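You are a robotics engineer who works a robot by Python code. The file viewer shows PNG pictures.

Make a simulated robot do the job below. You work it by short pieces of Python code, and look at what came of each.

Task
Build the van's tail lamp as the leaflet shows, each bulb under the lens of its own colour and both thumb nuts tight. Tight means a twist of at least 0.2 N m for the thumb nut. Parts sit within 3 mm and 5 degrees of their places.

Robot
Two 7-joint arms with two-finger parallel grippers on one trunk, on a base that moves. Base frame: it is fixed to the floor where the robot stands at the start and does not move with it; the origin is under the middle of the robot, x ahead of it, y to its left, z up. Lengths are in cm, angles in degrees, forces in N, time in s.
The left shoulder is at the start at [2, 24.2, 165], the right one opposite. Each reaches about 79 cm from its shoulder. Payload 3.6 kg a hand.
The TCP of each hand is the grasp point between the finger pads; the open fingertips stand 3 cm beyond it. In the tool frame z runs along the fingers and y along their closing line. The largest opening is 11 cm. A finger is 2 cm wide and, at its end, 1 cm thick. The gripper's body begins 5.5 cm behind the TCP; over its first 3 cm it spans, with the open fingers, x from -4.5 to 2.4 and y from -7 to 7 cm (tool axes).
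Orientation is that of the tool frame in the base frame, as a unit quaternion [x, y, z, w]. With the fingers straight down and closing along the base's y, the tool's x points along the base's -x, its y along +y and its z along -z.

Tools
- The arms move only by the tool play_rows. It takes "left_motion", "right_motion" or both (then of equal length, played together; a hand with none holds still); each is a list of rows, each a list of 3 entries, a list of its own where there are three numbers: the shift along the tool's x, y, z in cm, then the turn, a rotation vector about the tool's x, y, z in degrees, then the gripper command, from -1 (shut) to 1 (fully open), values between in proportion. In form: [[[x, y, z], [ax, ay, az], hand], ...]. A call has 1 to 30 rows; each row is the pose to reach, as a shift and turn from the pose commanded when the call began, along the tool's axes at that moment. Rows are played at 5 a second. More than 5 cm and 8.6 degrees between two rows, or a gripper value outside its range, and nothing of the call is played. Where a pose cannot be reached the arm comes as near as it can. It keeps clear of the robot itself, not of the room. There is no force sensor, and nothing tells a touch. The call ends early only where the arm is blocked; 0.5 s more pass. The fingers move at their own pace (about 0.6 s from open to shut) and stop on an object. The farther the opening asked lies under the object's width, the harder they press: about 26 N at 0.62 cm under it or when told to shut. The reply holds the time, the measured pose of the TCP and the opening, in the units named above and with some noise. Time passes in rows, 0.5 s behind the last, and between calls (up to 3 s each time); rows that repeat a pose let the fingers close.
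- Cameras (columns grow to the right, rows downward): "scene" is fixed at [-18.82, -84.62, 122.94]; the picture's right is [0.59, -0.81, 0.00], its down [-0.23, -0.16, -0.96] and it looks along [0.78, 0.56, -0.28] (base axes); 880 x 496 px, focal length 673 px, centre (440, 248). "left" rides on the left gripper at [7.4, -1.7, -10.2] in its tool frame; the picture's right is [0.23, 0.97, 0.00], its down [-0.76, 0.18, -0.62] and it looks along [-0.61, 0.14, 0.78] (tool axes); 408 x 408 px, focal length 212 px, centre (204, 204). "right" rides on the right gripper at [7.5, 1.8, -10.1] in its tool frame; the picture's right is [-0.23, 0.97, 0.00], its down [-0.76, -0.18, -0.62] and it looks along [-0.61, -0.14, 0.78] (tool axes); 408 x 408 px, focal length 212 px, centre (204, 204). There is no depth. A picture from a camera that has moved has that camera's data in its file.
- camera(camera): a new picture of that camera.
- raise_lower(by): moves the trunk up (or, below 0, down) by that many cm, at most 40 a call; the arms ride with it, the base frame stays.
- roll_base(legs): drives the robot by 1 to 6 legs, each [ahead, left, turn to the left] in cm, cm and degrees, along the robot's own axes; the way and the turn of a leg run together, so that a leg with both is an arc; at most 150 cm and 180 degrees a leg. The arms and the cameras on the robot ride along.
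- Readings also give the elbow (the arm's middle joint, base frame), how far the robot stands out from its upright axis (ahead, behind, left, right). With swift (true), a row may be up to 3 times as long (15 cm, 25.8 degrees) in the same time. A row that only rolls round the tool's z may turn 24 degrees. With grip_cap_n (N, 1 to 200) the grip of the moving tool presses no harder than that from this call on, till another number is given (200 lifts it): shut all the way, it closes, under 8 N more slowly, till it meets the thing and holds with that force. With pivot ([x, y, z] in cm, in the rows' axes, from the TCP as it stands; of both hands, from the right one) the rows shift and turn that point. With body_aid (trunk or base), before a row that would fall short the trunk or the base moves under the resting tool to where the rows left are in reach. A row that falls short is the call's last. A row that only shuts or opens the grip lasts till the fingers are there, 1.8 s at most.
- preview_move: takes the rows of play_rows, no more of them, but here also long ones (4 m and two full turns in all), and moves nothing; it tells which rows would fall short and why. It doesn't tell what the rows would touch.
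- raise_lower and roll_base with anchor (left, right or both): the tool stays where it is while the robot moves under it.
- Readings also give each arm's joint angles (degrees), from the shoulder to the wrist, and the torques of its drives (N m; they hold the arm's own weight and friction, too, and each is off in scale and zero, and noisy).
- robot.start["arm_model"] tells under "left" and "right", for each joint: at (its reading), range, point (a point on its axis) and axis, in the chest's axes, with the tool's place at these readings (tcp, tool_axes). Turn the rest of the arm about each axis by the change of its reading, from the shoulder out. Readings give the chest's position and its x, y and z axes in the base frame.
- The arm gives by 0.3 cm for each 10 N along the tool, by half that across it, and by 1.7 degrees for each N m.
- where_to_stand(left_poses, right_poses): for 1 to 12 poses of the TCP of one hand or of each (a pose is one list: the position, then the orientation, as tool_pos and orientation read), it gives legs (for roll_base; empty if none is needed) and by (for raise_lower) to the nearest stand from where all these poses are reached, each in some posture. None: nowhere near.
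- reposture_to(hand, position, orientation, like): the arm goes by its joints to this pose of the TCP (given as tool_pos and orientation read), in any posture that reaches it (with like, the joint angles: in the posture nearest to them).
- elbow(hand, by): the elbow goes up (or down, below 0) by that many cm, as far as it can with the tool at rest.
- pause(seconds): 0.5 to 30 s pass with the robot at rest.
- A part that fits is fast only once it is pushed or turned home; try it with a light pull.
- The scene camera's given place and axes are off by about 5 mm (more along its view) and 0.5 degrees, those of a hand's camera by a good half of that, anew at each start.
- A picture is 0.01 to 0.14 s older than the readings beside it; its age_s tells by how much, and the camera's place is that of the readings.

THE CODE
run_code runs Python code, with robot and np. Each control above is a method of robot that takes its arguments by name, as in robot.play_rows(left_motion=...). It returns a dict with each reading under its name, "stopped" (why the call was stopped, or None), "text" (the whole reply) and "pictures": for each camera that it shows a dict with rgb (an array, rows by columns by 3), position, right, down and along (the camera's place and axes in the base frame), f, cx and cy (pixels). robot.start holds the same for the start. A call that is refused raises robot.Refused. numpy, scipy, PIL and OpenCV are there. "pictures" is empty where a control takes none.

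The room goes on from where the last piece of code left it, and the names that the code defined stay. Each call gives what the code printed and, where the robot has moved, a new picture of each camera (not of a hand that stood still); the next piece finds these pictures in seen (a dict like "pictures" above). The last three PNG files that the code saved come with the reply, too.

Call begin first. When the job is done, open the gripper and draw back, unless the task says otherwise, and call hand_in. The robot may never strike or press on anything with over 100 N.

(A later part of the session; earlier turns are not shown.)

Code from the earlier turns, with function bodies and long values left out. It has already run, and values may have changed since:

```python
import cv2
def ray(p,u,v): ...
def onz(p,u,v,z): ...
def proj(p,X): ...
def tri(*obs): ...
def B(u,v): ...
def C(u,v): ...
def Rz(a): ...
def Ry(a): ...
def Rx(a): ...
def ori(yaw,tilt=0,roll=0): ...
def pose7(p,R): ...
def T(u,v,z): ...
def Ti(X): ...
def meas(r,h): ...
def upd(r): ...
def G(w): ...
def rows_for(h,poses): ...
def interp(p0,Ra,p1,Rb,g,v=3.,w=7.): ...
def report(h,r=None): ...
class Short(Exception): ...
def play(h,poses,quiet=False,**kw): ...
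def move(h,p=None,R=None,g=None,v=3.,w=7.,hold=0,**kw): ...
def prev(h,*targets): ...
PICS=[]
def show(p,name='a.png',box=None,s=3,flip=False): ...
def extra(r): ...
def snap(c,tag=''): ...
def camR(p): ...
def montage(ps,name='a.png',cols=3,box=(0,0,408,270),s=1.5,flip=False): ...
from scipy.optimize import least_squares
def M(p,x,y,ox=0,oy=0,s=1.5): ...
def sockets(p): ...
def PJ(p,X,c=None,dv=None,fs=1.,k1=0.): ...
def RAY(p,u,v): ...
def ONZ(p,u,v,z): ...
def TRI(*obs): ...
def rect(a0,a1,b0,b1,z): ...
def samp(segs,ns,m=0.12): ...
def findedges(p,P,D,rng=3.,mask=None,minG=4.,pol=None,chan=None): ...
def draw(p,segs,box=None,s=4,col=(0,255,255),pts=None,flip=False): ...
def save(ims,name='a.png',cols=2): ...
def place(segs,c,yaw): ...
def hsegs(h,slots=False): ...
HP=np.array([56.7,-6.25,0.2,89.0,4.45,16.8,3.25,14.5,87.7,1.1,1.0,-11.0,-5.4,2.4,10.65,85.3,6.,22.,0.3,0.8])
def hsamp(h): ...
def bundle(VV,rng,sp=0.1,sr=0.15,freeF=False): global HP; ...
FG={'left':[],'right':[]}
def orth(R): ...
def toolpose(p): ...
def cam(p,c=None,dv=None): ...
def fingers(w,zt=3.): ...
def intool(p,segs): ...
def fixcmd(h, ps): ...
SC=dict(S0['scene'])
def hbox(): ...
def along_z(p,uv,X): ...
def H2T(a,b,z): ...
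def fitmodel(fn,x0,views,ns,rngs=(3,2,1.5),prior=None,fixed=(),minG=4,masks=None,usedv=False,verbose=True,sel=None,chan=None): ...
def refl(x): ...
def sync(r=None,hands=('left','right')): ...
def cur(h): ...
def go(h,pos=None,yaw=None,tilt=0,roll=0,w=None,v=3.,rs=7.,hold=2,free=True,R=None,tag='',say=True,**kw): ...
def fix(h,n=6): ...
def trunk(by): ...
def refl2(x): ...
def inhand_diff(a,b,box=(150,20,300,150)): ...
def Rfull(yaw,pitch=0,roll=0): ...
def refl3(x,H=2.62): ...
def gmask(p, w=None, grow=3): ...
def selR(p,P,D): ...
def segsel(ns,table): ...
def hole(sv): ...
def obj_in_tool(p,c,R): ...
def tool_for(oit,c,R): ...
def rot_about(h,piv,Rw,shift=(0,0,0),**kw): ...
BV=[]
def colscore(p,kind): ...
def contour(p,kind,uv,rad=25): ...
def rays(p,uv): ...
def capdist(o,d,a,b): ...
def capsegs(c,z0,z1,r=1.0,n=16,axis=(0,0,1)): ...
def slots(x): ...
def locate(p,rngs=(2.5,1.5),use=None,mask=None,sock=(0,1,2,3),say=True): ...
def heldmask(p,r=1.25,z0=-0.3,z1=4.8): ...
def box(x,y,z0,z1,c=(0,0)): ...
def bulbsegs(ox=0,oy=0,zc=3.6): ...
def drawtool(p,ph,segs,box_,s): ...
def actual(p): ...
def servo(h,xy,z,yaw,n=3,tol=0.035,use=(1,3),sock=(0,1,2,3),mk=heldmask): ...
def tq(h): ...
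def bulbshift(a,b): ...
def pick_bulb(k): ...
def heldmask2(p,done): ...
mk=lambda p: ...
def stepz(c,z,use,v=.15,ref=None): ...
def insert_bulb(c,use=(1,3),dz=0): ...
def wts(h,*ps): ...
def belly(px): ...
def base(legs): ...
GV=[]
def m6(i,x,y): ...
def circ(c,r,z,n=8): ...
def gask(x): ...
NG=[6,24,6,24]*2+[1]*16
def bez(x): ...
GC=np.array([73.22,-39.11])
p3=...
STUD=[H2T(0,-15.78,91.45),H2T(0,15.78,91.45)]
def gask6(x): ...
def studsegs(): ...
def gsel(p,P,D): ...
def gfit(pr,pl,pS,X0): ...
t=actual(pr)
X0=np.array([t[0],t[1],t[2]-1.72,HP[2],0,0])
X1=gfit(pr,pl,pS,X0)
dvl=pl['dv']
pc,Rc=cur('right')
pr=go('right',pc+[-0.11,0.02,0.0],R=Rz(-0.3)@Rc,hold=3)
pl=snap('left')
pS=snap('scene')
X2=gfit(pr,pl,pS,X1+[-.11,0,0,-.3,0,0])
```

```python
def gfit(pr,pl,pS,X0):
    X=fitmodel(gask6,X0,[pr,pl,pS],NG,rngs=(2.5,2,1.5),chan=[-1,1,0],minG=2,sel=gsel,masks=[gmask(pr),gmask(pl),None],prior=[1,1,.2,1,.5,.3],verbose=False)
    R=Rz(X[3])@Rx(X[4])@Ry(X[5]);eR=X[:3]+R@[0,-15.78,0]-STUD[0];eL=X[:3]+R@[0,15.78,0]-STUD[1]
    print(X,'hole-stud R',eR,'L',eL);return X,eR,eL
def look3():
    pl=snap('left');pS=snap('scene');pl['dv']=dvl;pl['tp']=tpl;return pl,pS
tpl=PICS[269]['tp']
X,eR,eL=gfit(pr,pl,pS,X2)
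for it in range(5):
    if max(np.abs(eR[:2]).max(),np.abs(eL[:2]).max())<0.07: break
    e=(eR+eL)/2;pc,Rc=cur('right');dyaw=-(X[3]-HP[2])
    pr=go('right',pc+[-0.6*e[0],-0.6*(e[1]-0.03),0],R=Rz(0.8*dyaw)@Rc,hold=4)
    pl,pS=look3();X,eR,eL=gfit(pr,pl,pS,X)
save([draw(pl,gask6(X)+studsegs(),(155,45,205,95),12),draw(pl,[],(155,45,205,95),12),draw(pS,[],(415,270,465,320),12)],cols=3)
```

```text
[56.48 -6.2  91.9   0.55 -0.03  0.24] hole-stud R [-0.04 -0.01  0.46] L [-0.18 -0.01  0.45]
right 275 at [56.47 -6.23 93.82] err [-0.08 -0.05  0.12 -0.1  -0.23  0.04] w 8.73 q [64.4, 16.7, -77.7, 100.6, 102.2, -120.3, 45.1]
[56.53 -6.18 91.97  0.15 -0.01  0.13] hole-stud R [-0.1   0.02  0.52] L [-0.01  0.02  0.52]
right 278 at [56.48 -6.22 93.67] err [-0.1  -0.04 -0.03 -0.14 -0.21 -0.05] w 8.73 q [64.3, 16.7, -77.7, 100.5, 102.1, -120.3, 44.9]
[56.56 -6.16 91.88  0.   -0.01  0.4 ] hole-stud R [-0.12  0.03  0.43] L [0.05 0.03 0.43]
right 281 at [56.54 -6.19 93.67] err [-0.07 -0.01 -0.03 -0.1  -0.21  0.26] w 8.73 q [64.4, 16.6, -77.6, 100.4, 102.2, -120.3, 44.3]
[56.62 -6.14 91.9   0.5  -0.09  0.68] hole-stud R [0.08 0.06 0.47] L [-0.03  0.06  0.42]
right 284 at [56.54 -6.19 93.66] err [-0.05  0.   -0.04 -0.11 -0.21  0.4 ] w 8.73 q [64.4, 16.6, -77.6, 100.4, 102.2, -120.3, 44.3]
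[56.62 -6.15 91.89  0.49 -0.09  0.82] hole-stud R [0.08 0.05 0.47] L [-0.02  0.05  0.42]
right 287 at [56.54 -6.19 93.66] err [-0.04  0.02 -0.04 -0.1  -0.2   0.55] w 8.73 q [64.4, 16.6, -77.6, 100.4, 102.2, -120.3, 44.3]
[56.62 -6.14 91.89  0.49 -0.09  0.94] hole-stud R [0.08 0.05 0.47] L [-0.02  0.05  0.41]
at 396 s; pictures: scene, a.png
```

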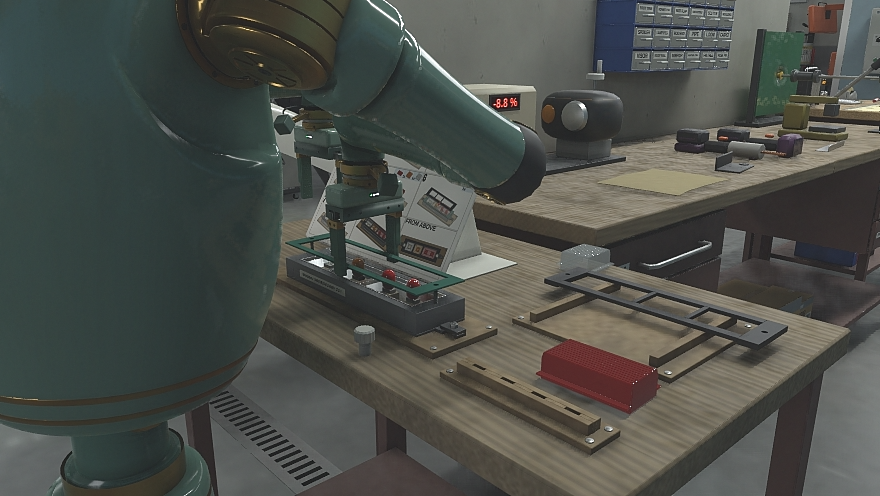

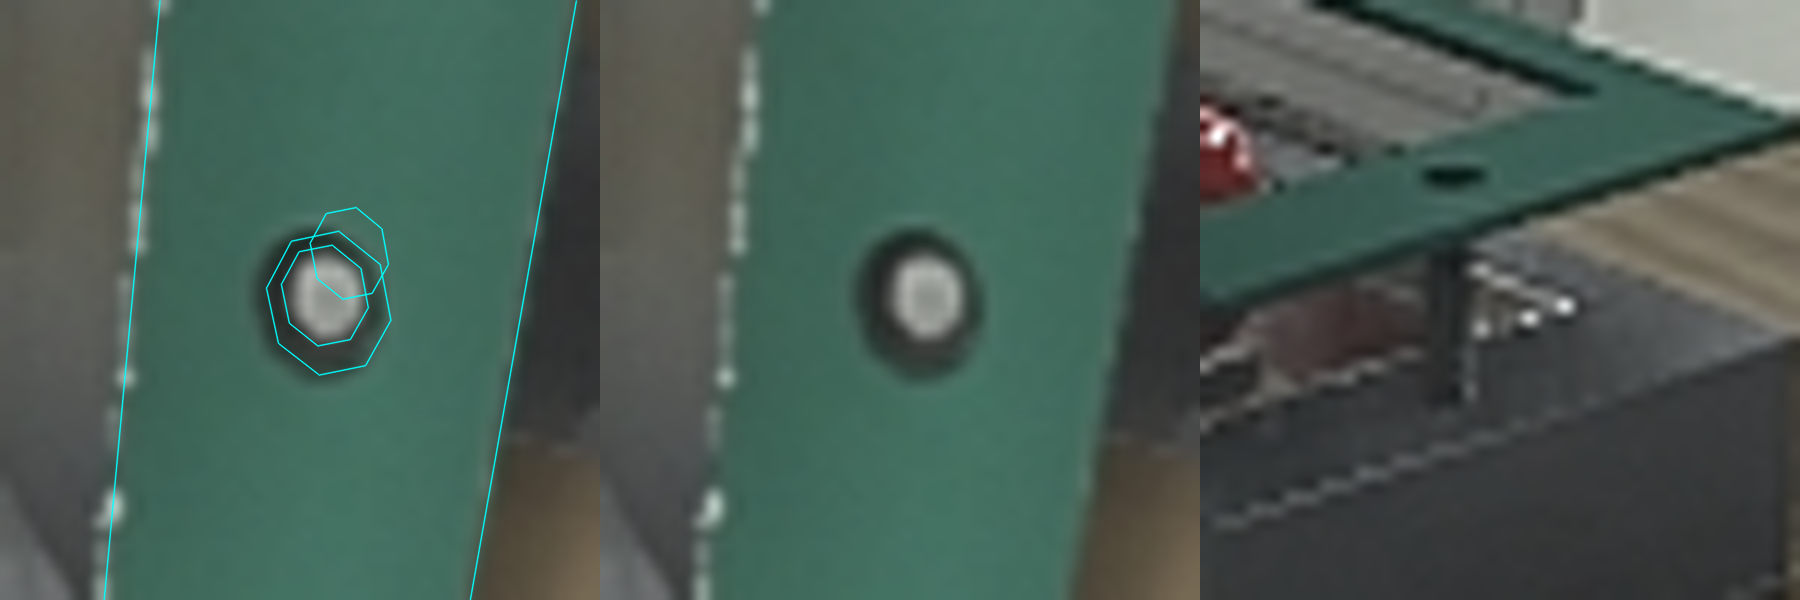

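```python
pc,Rc=cur('right');Rc=Rz(0.25)@Rc;ims=[]
for dz in(-0.25,-0.55):
    pr=go('right',pc+[0,0,dz],R=Rc,v=.12,hold=2,free=False)
    pl,pS=look3();X,eR,eL=gfit(pr,pl,pS,X+[0,0,-.27,0,0,-X[5]])
    ims+=[draw(pl,[],(155,45,205,95),9),draw(pS,[],(415,270,465,320),9)]
save(ims,cols=4)
```

```text
right 290 at [56.58 -6.33 93.47] err [ 0.01 -0.12  0.02 -0.06 -0.21  0.17] w 8.73 q [64.0, 16.7, -77.7, 100.3, 101.7, -120.1, 44.0]
[56.63 -6.21 91.66  0.61 -0.03  0.22] hole-stud R [ 0.12 -0.01  0.22] L [-0.04 -0.01  0.2 ]
right 293 at [56.59 -6.26 93.06] err [ 0.02 -0.05 -0.09 -0.01 -0.17  0.13] w 8.73 q [63.7, 16.7, -77.7, 100.0, 101.1, -119.8, 43.6]
[56.66 -6.18 91.39  0.72 -0.06  0.16] hole-stud R [ 0.18  0.01 -0.04] L [-0.05  0.01 -0.07]
at 398 s; pictures: scene, right, a.png
```

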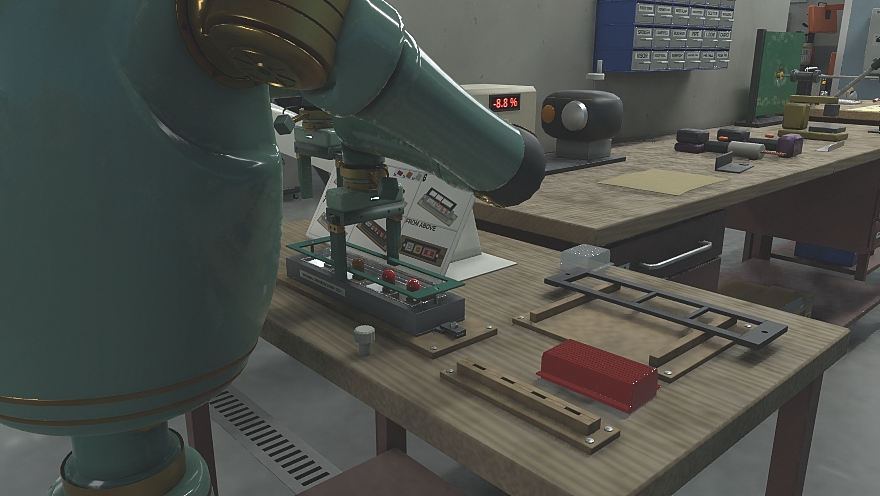

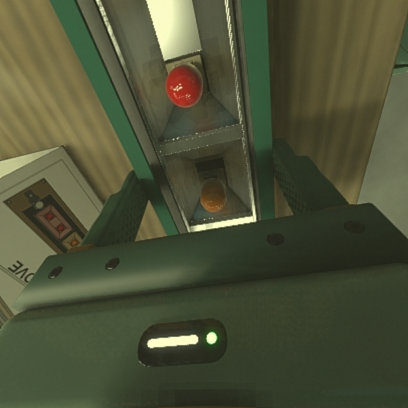

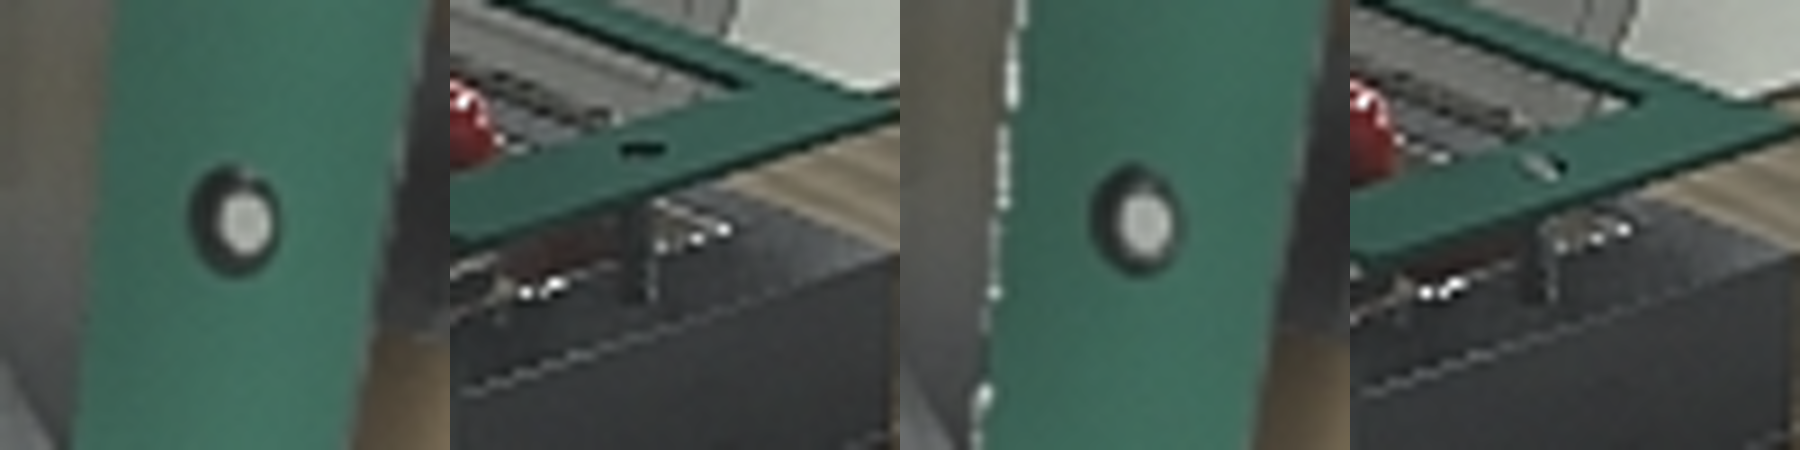

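```python
pr=go('right',pc+[-0.05,0.02,-1.28],R=Rz(-0.2)@Rc,v=.2,hold=2,free=False)
pl,pS=look3();X,eR,eL=gfit(pr,pl,pS,X+[0,0,-.7,0,0,-X[5]])
s1=pS
go('right',w=9.8,hold=3,free=False)
pr=go('right',pc+[0,0,6],v=2)
pl,pS=look3()
save([draw(s1,[],(275,230,475,340),8),draw(pS,[],(275,230,475,340),8)],cols=1)
```

```text
right 296 at [56.45 -6.19 92.41] err [-0.08 -0.   -0.01 -0.    0.04  0.39] w 8.73 q [62.8, 16.6, -77.7, 99.4, 100.0, -119.0, 42.7]
[56.51 -6.18 90.66  0.51 -0.1   0.33] hole-stud R [-0.02  0.01 -0.76] L [-0.13  0.01 -0.82]
right 299 at [56.47 -6.19 92.38] err [-0.05 -0.   -0.04  0.05 -0.04  0.28] w 9.81 q [62.7, 16.5, -77.7, 99.2, 99.9, -119.0, 42.5]
right 300 at [56.5  -6.22 99.65] err [-0.07 -0.01 -0.05 -0.07  0.03  0.39] w 9.81 q [73.4, 17.3, -77.9, 104.2, 114.1, -124.2, 51.1]
at 402 s; pictures: scene, right, a.png
```

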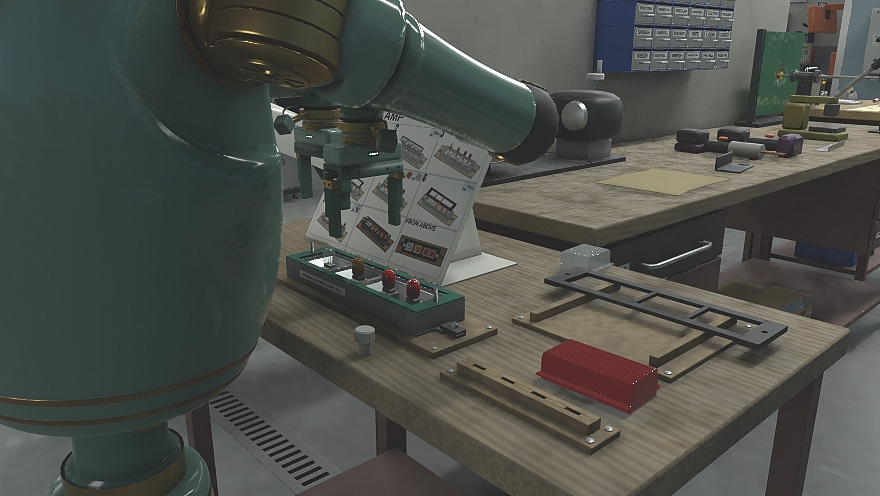

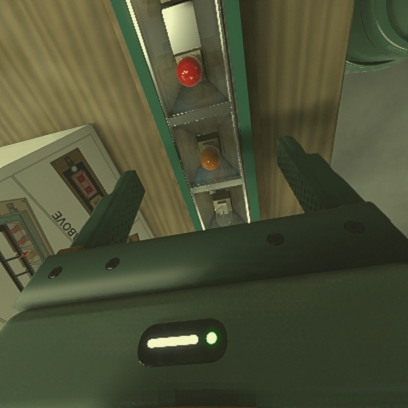

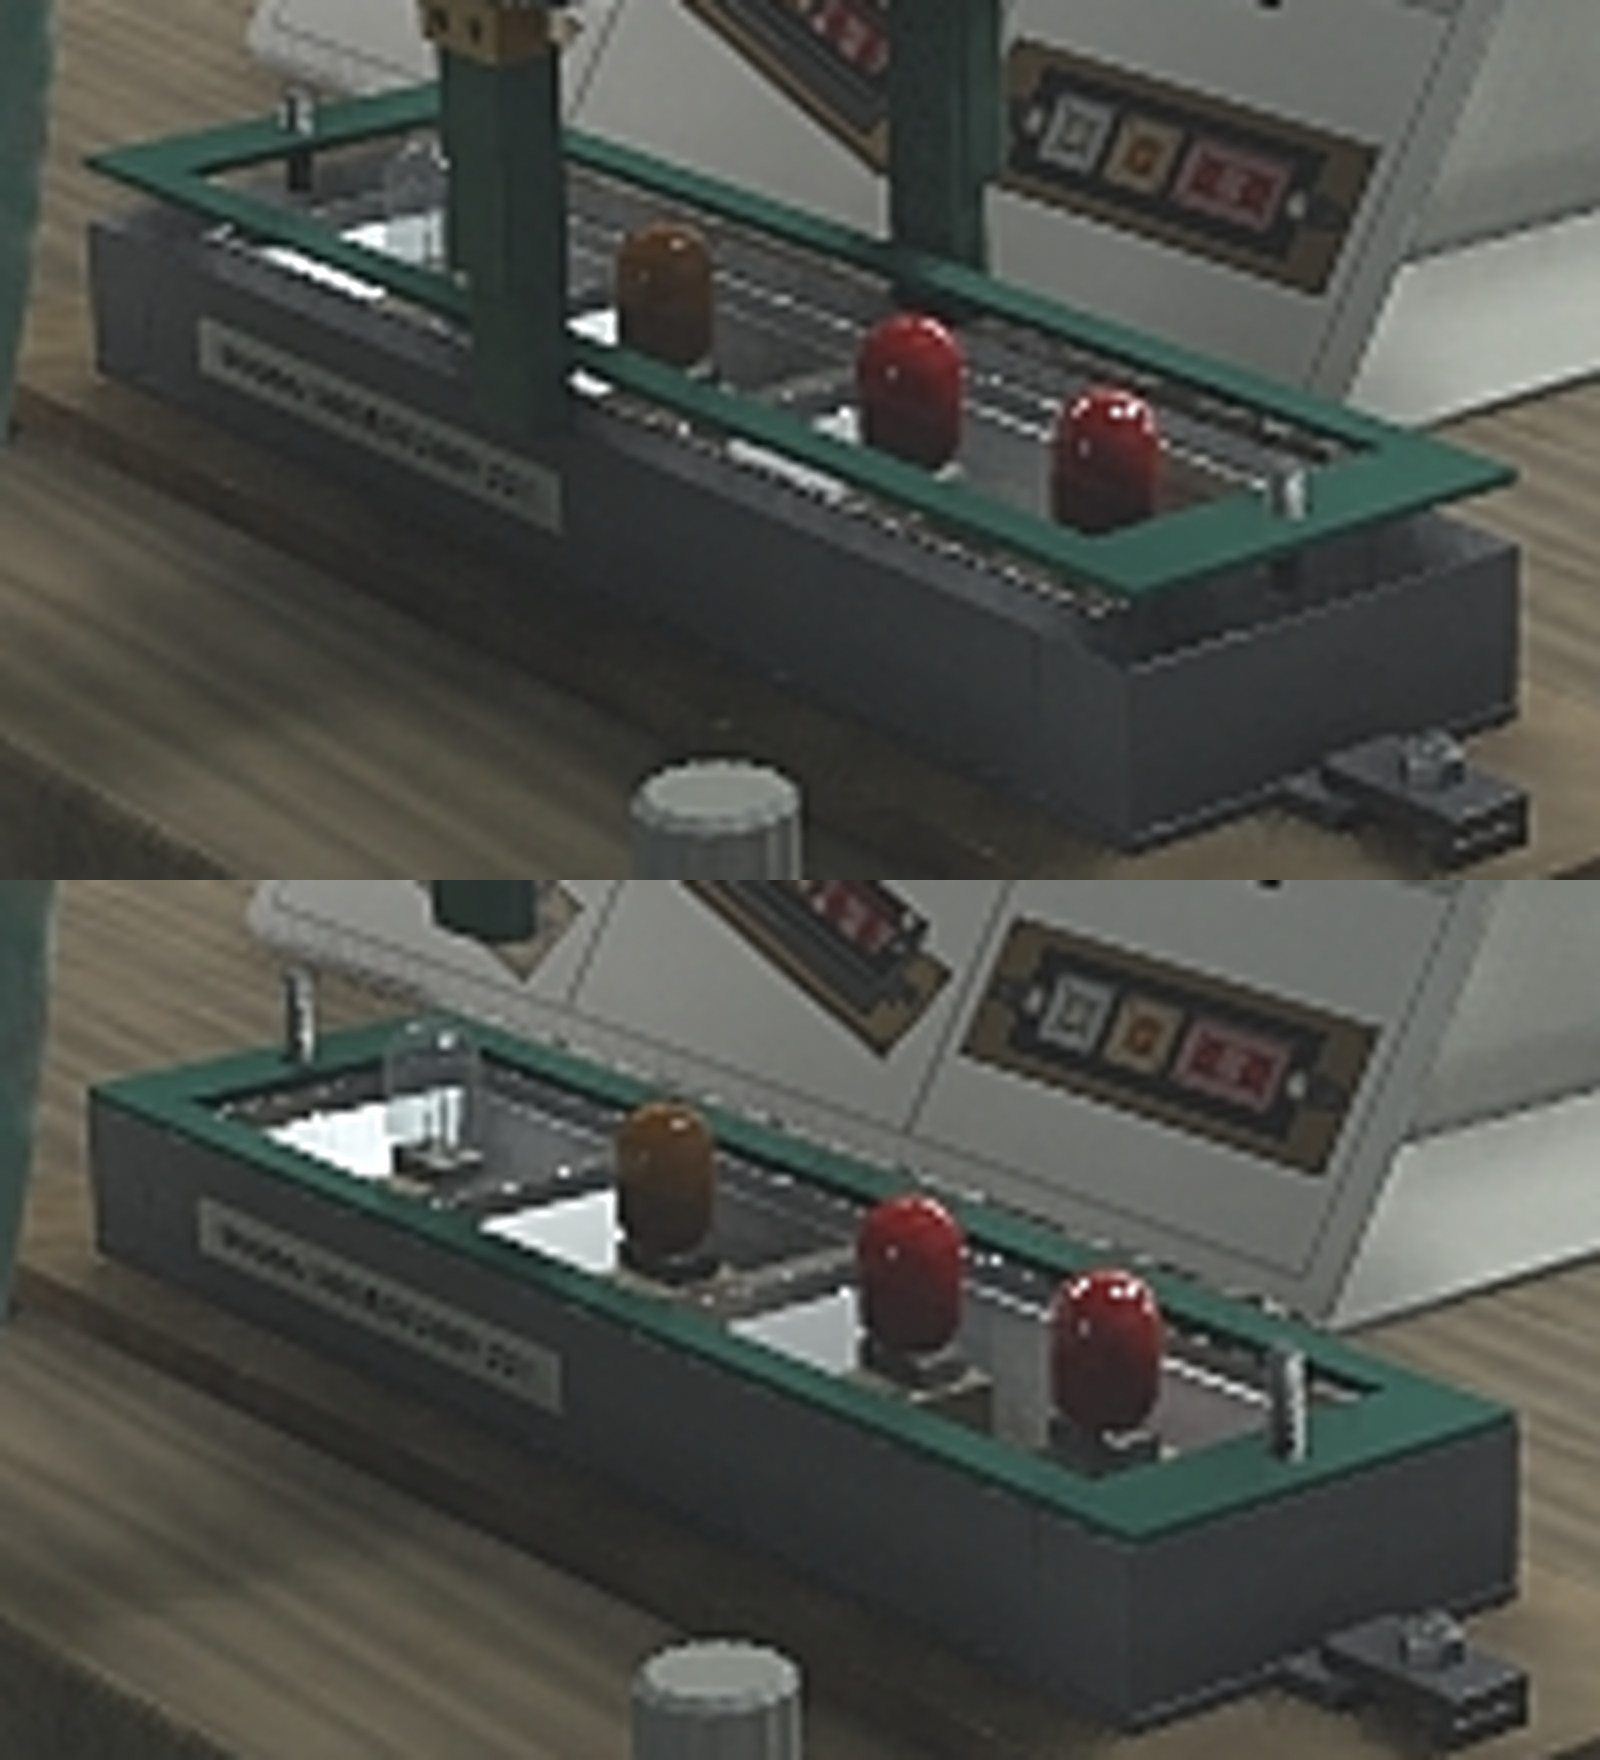

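```python
AV=[];RVv=[]
go('right',(58,-30,101),60,w=11)
for (u,v,z,yaw,tilt) in [(56,24,98,0,0),(53,22,97,-45,0),(53,24,97,-90,0),(51,25,97,0,-25)]:
    try: AV.append(go('left',(u,v,z),yaw,tilt,tag='amber'))
    except Short: pass
for (u,v,z,yaw,tilt) in [(61,-44,98,90,0),(62,-46,97,45,0),(64,-46,97,5,0),(59,-46,97,5,-25)]:
    try: RVv.append(go('right',(u,v,z),yaw,tilt,tag='red'))
    except Short: pass
montage(AV+RVv,'a.png',3,s=1.6)
save([draw(SC,[],(220,230,285,275),12),draw(SC,[],(530,330,665,420),8)],'b.png')
```

```text
right 303 at [ 57.97 -30.01 101.11] err [-0.03 -0.01  0.11  0.06 -0.12  0.05] w 11.01 q [67.7, 63.4, -70.6, 130.1, 115.0, -114.3, 57.0]
left 304 at [56.15 24.1  98.01] err [ 0.15  0.1   0.01  0.06 -0.03 -0.15] w 11.02 q [66.5, 48.3, -65.9, 99.7, 110.6, -116.4, 70.3]
left 305 at [53.21 22.08 96.88] err [ 0.21  0.08 -0.12  0.05 -0.27 -0.31] w 11.02 q [59.9, 49.8, -61.7, 108.2, 108.9, -118.7, 31.4]
left 306 at [53.17 24.11 96.98] err [ 0.17  0.11 -0.02 -0.1   0.23  0.04] w 11.02 q [56.6, 50.5, -56.6, 106.3, 109.6, -121.3, -16.1]
left 307 at [51.03 25.09 97.04] err [ 0.03  0.09  0.04 -0.03  0.05 -0.19] w 11.02 q [35.3, 64.8, -43.7, 125.5, 77.0, -87.4, 62.1]
right 308 at [ 61.04 -44.01  98.03] err [ 0.04 -0.01  0.03 -0.12  0.05  0.31] w 11.01 q [54.1, 84.4, -63.4, 120.9, 108.2, -95.4, -9.9]
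right 309 at [ 62.07 -46.03  97.04] err [ 0.07 -0.03  0.04 -0.08  0.08 -0.06] w 11.01 q [52.7, 85.2, -63.6, 117.1, 107.0, -92.3, 29.8]
right 310 at [ 64.11 -46.05  97.05] err [ 0.11 -0.05  0.05  0.11  0.32 -0.08] w 11.01 q [54.0, 82.1, -62.9, 112.1, 108.7, -95.0, 68.3]
right 311 at [ 59.07 -45.96  96.99] err [ 0.07  0.04 -0.01 -0.17  0.13  0.1 ] w 11.01 q [44.9, 100.6, -72.3, 137.0, 60.4, -58.1, 82.7]
at 420 s; pictures: scene, right, left, a.png
```

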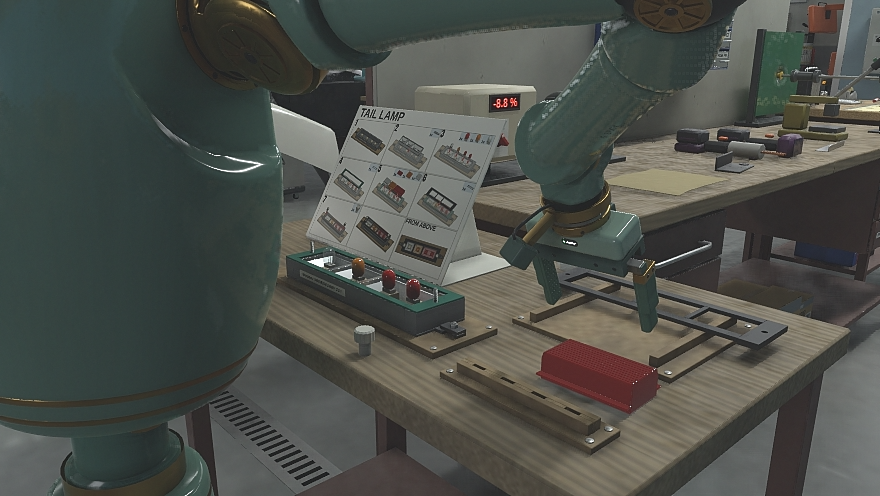

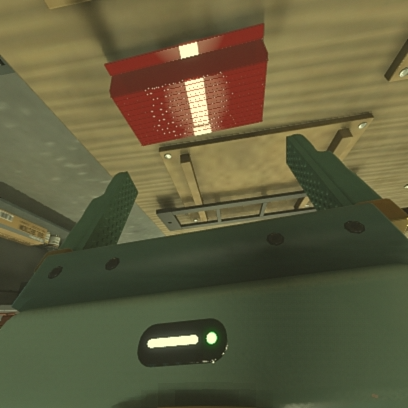

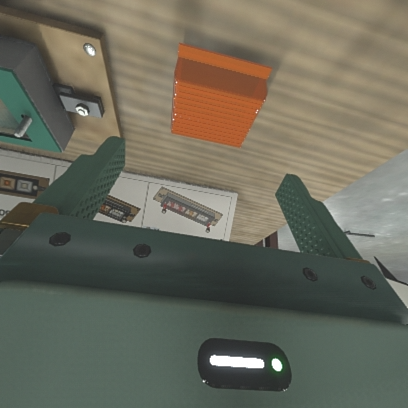

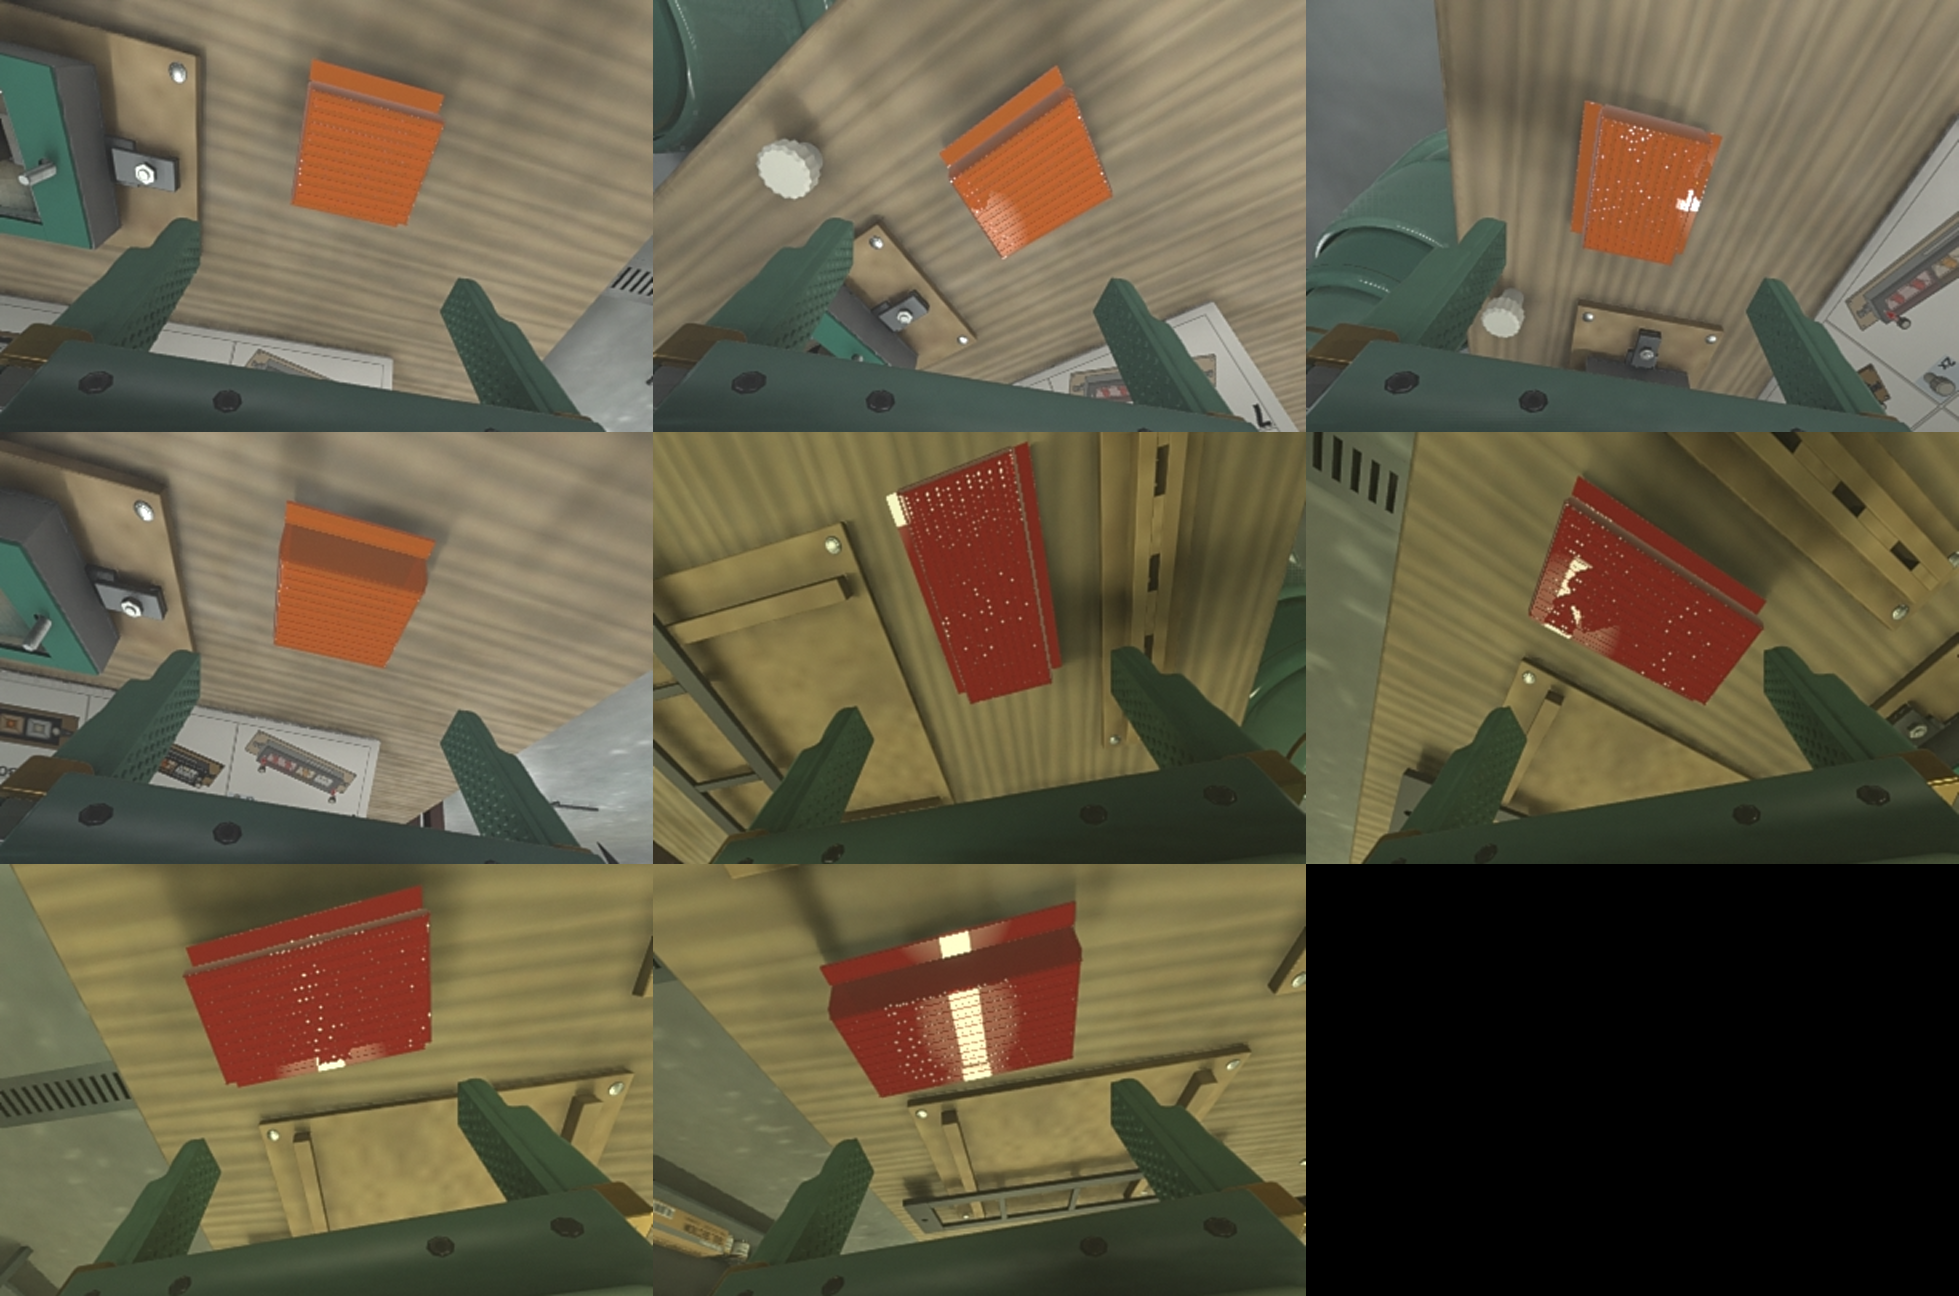

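```python
ZT=85.06
def lens_parts(x):
    u,v,z0,yaw,bw,bl,H,ch,fw,f0,f1=x[:11];pit,rol=(x[11],x[12]) if len(x)>11 else (0,0)
    body=[(a*bw,b*bl,z) for a in(-1,1) for b in(-1,1) for z in(0,H-ch)]+[(a*(bw-ch*.7),b*(bl-ch*.7),H) for a in(-1,1) for b in(-1,1)]
    fl=[(a*fw,b*bl,z) for a in(-1,1) for b in(-1,1) for z in(f0,f1)]
    R=Rz(yaw)@Rx(pit)@Ry(rol);c=np.array([u,v,z0])
    return np.array(body)@R.T+c,np.array(fl)@R.T+c
def lenssegs(x):
    u,v,z0,yaw,bw,bl,H,ch,fw,f0,f1=x[:11];pit,rol=(x[11],x[12]) if len(x)>11 else (0,0)
    S=box(bw,bl,0,H-ch)+rect(-bw+ch*.7,bw-ch*.7,-bl+ch*.7,bl-ch*.7,H)+rect(-fw,fw,-bl,bl,f1)
    R=Rz(yaw)@Rx(pit)@Ry(rol);c=np.array([u,v,z0]);return [(R@np.array(a,float)+c,R@np.array(b,float)+c) for a,b in S]
from scipy.spatial import ConvexHull
def sdist(Q,pts):
    eq=ConvexHull(Q).equations;return (pts@eq[:,:2].T+eq[:,2]).max(1)
def lens_contour(p,kind,x,mask=None):
    im=p['rgb'].astype(float)
    sc_=(im[...,0]-im[...,1])/(im[...,0]+im[...,1]+20)
    Q=np.vstack([PJ(p,q) for q in lens_parts(x)]);H,W=sc_.shape
    hull=np.zeros((H,W),np.uint8);cv2.fillConvexPoly(hull,cv2.convexHull(np.round(Q-.5).astype(np.int32)),1)
    ring=cv2.dilate(hull,np.ones((21,21),np.uint8))
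    inner=np.percentile(sc_[cv2.erode(hull,np.ones((5,5),np.uint8))>0],40);outer=np.median(sc_[(ring>0)&(cv2.dilate(hull,np.ones((9,9),np.uint8))==0)])
    big=cv2.resize(sc_,None,fx=4,fy=4,interpolation=cv2.INTER_LINEAR)
    m=((big>(inner+outer)/2)&(cv2.resize(ring,None,fx=4,fy=4,interpolation=cv2.INTER_NEAREST)>0)).astype(np.uint8)
    m=cv2.morphologyEx(m,cv2.MORPH_CLOSE,np.ones((5,5),np.uint8))
    c=max(cv2.findContours(m,cv2.RETR_EXTERNAL,cv2.CHAIN_APPROX_NONE)[0],key=cv2.contourArea)[::8,0]
    c=(c+.5)/4;k=(c[:,0]>2)&(c[:,1]>2)&(c[:,0]<W-2)&(c[:,1]<H-2)
    if p['cam']!='scene':
        mm=gmask(p,grow=7) if mask is None else mask;k&=mm[c[:,1].astype(int),c[:,0].astype(int)]>0
    return c[k]
def lensfit(x0,views,kind,free,prior=None,n=2,sv=0.04):
    x=np.array(x0,float)
    for it in range(n):
        cs=[lens_contour(p,kind,x) for p in views]
        def f(y):
            xx=x.copy();xx[free]=y[:len(free)];b,fl=lens_parts(xx);out=[];dvs=y[len(free):].reshape(-1,3)
            for p,c,d in zip(views,cs,dvs):
                dv=p.get('dv',np.zeros(6))+np.r_[d,0,0,0]
                if p['cam']=='scene': Pj=lambda X:PJ(p,X-d)
                else: Pj=lambda X:PJ(p,X,None,dv)
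                out.append(np.minimum(sdist(Pj(b),c),sdist(Pj(fl),c))/.5)
            e=np.concatenate(out);e=np.sign(e)*np.sqrt(np.log1p(e**2))*.5
            return np.r_[e,dvs.ravel()/sv,(xx-x0)[free]/(1. if prior is None else np.array(prior)[free])]
        s=least_squares(f,np.r_[x[free],np.zeros(3*len(views))]);x[free]=s.x[:len(free)]
    ne=sum(len(c) for c in cs);print('lens',x,'n',ne,'med %.2f'%np.median(np.abs(s.fun[:ne])));lensfit.cs=cs
    return x
a=ONZ(AV[0],311/1.6,61/1.6,85.6);b=ONZ(AV[0],444/1.6,97/1.6,85.6);print(a,b)
c_=ONZ(RVv[2],187/1.6,(948-864)/1.6,85.6);d_=ONZ(RVv[2],421/1.6,(886-864)/1.6,85.6);print(c_,d_)
def init(a,b,fw=3.9):
    m=(a+b)/2;d=(b-a)/np.linalg.norm(b-a);yaw=np.degrees(np.arctan2(-d[0],d[1]));c=m+Rz(yaw)@[fw,0,0]
    return np.array([c[0],c[1],ZT,yaw,2.9,np.linalg.norm(b-a)/2,3.2,.3,fw,.4,.6])
FREE=[0,1,3,4,5,6,7,8,9,10]
LA=lensfit(init(a,b),AV+[SC,PICS[14]],'amber',FREE,n=3);csA=lensfit.cs
LR=lensfit(init(c_,d_),RVv+[SC,GV[0],BV[0]],'red',FREE,n=3);csR=lensfit.cs
save([draw(SC,lenssegs(LA),(220,230,285,275),14),draw(SC,lenssegs(LR),(530,330,665,420),7),draw(AV[2],lenssegs(LA),(150,50,280,180),5,pts=csA[2]),draw(RVv[3],lenssegs(LR),(95,10,285,160),5,pts=csR[3])])
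```

```text
[49.45 21.48 85.6 ] [49.32 28.9  85.6 ]
[ 56.77 -52.54  85.6 ] [ 56.09 -40.46  85.6 ]
lens [53.   25.21 85.06  0.85  2.85  3.49  3.5   0.59  3.73  0.65  1.15] n 829 med 0.16
lens [ 60.26 -46.28  85.06   3.22   2.74   5.84   3.5    0.49   3.79   0.6    0.63] n 1598 med 0.44
at 420 s; pictures: a.png
```

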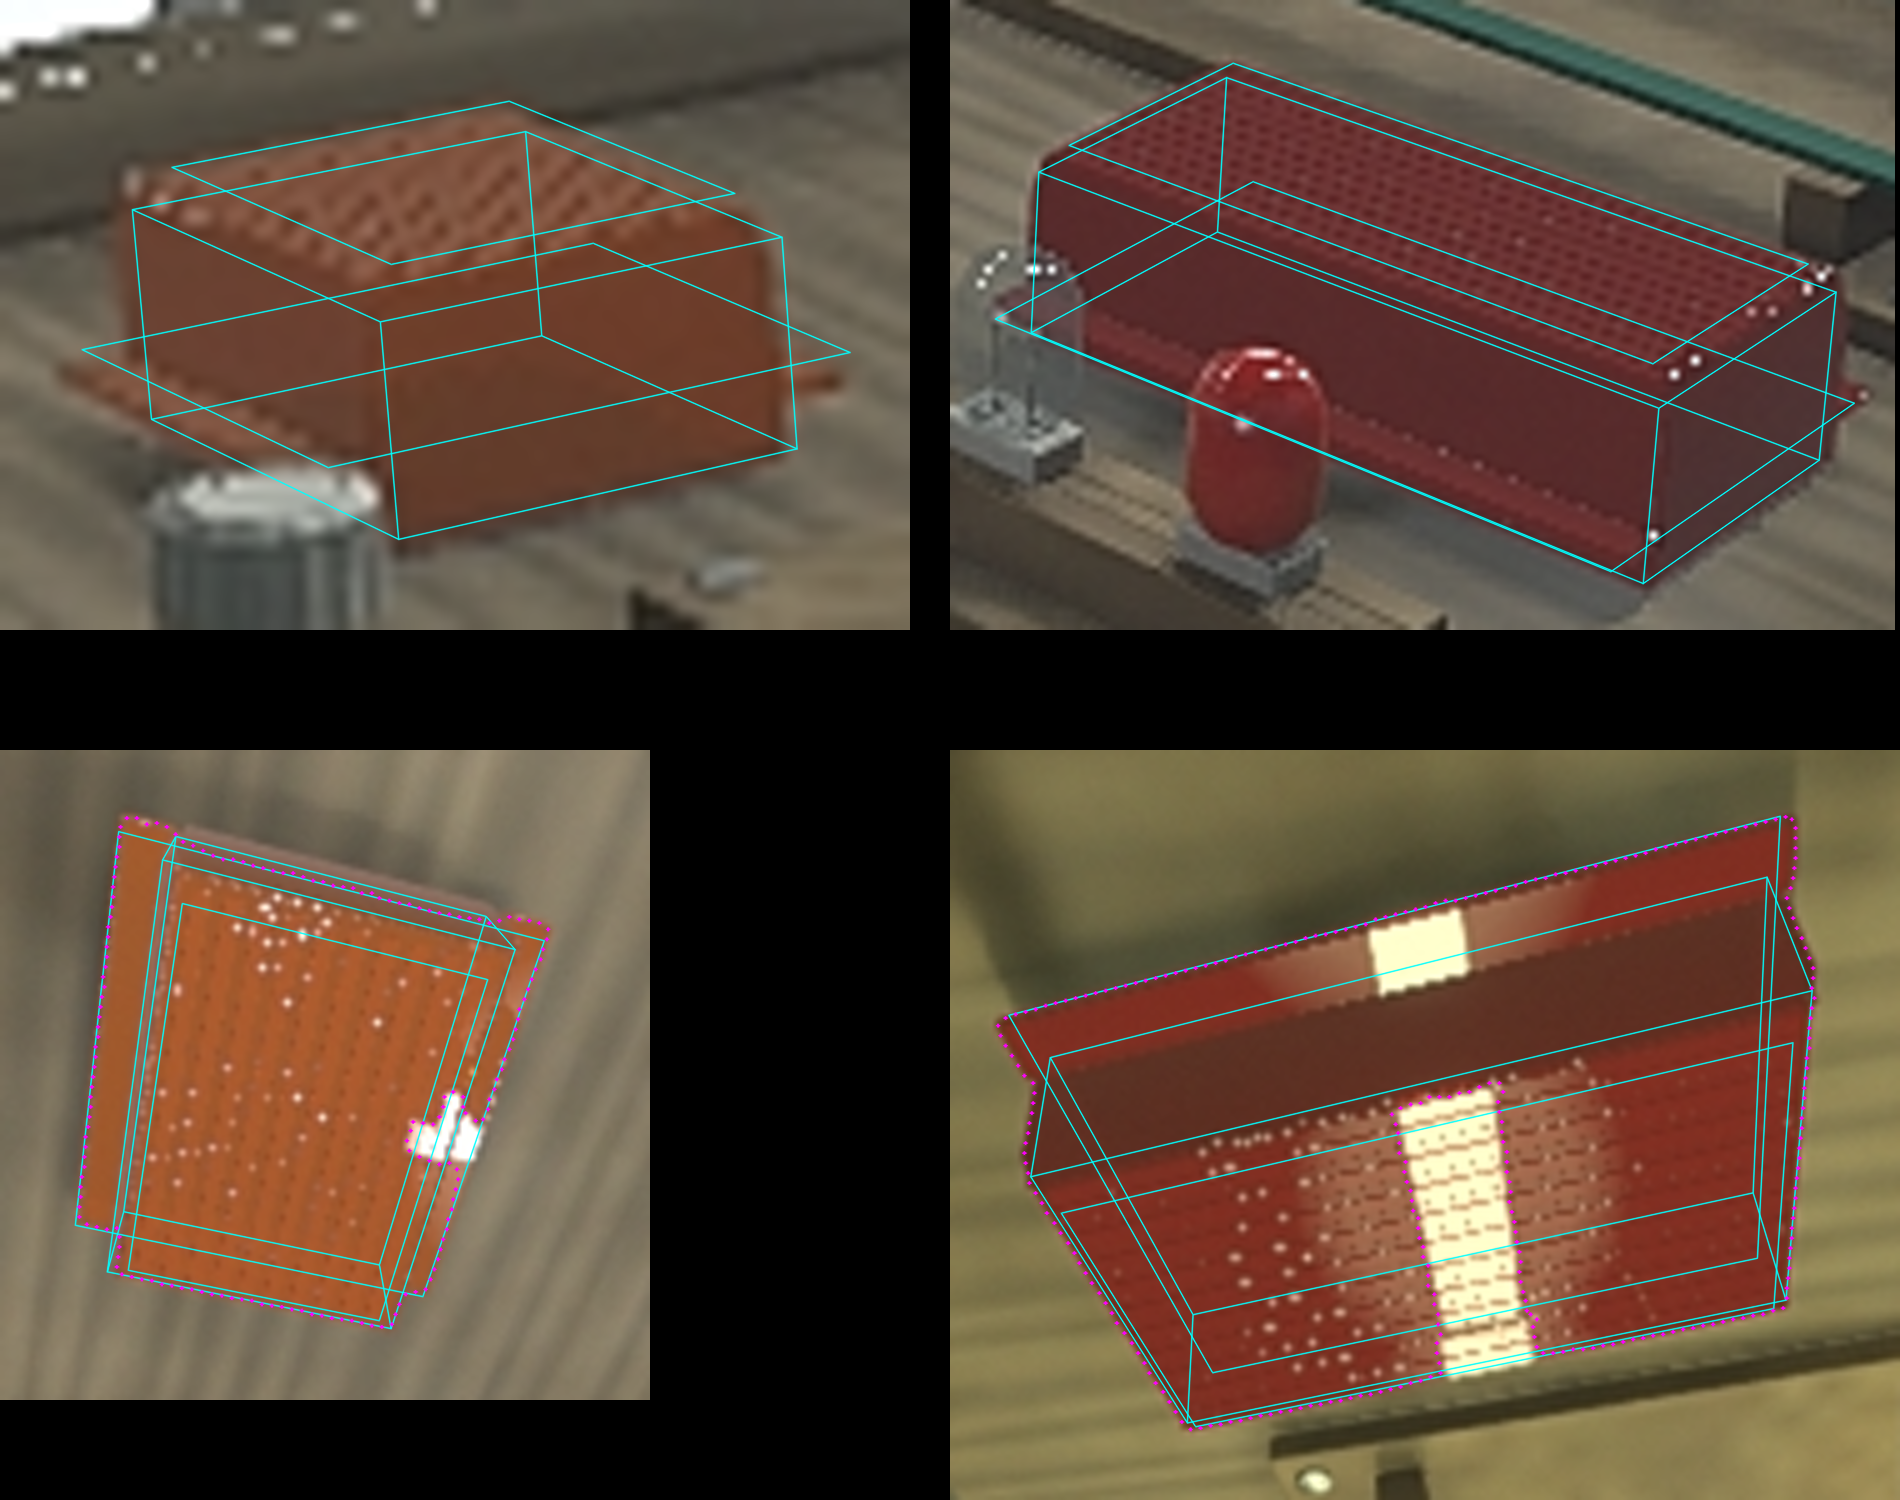

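```python
def lens_parts(x):
    u,v,z0,yaw,bw,bl,H,t,fw,f0,f1=x[:11];pit,rol=(x[11],x[12]) if len(x)>11 else (0,0)
    body=[(a*bw,b*bl,z) for a in(-1,1) for b in(-1,1) for z in(0,f1)]+[(a*(bw-t),b*(bl-t),H-.15) for a in(-1,1) for b in(-1,1)]+[(a*(bw-t-.15),b*(bl-t-.15),H) for a in(-1,1) for b in(-1,1)]
    fl=[(a*fw,b*bl,z) for a in(-1,1) for b in(-1,1) for z in(f0,f1)]
    R=Rz(yaw)@Rx(pit)@Ry(rol);c=np.array([u,v,z0])
    return np.array(body)@R.T+c,np.array(fl)@R.T+c
def lenssegs(x):
    u,v,z0,yaw,bw,bl,H,t,fw,f0,f1=x[:11];pit,rol=(x[11],x[12]) if len(x)>11 else (0,0)
    S=rect(-fw,fw,-bl,bl,f1)+rect(-bw+t,bw-t,-bl+t,bl-t,H-.1)+rect(-bw,bw,-bl,bl,0)+[((a*bw,b*bl,0),(a*(bw-t),b*(bl-t),H-.1)) for a in(-1,1) for b in(-1,1)]
    R=Rz(yaw)@Rx(pit)@Ry(rol);c=np.array([u,v,z0]);return [(R@np.array(a,float)+c,R@np.array(b,float)+c) for a,b in S]
LA[[4,5,6,7,9,10]]=[2.85,3.6,3.5,.15,.7,.9];LR[[4,5,6,7,9,10]]=[2.85,5.95,3.5,.15,.7,.9]
PRI=[1,1,1,3,.2,.2,.3,.2,.2,.1,.1]
LA=lensfit(LA,AV+[PICS[14],FG['left'][5],PICS[240]],'amber',FREE,PRI,n=2);csA=lensfit.cs
LR=lensfit(LR,RVv+[PICS[301] if 0 else GV[0],BV[0],BV[2],snap('scene')],'red',FREE,PRI,n=2);csR=lensfit.cs
save([draw(SC,lenssegs(LA),(220,230,285,275),14),draw(PICS[-1],lenssegs(LR),(530,330,665,420),7),draw(AV[2],lenssegs(LA),(150,50,280,180),5,pts=csA[2]),draw(RVv[3],lenssegs(LR),(95,10,285,160),5,pts=csR[3])])
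save([draw(PICS[-1],[],(530,330,665,420),12)],'b.png',1)
```

```text
lens [53.03 25.22 85.06  0.88  2.87  3.56  3.31  0.13  3.76  0.62  0.96] n 1022 med 0.20
lens [ 60.21 -46.3   85.06   3.23   2.87   5.91   3.34   0.12   3.75   0.61   0.89] n 1788 med 0.37
at 420 s; pictures: a.png, b.png
```

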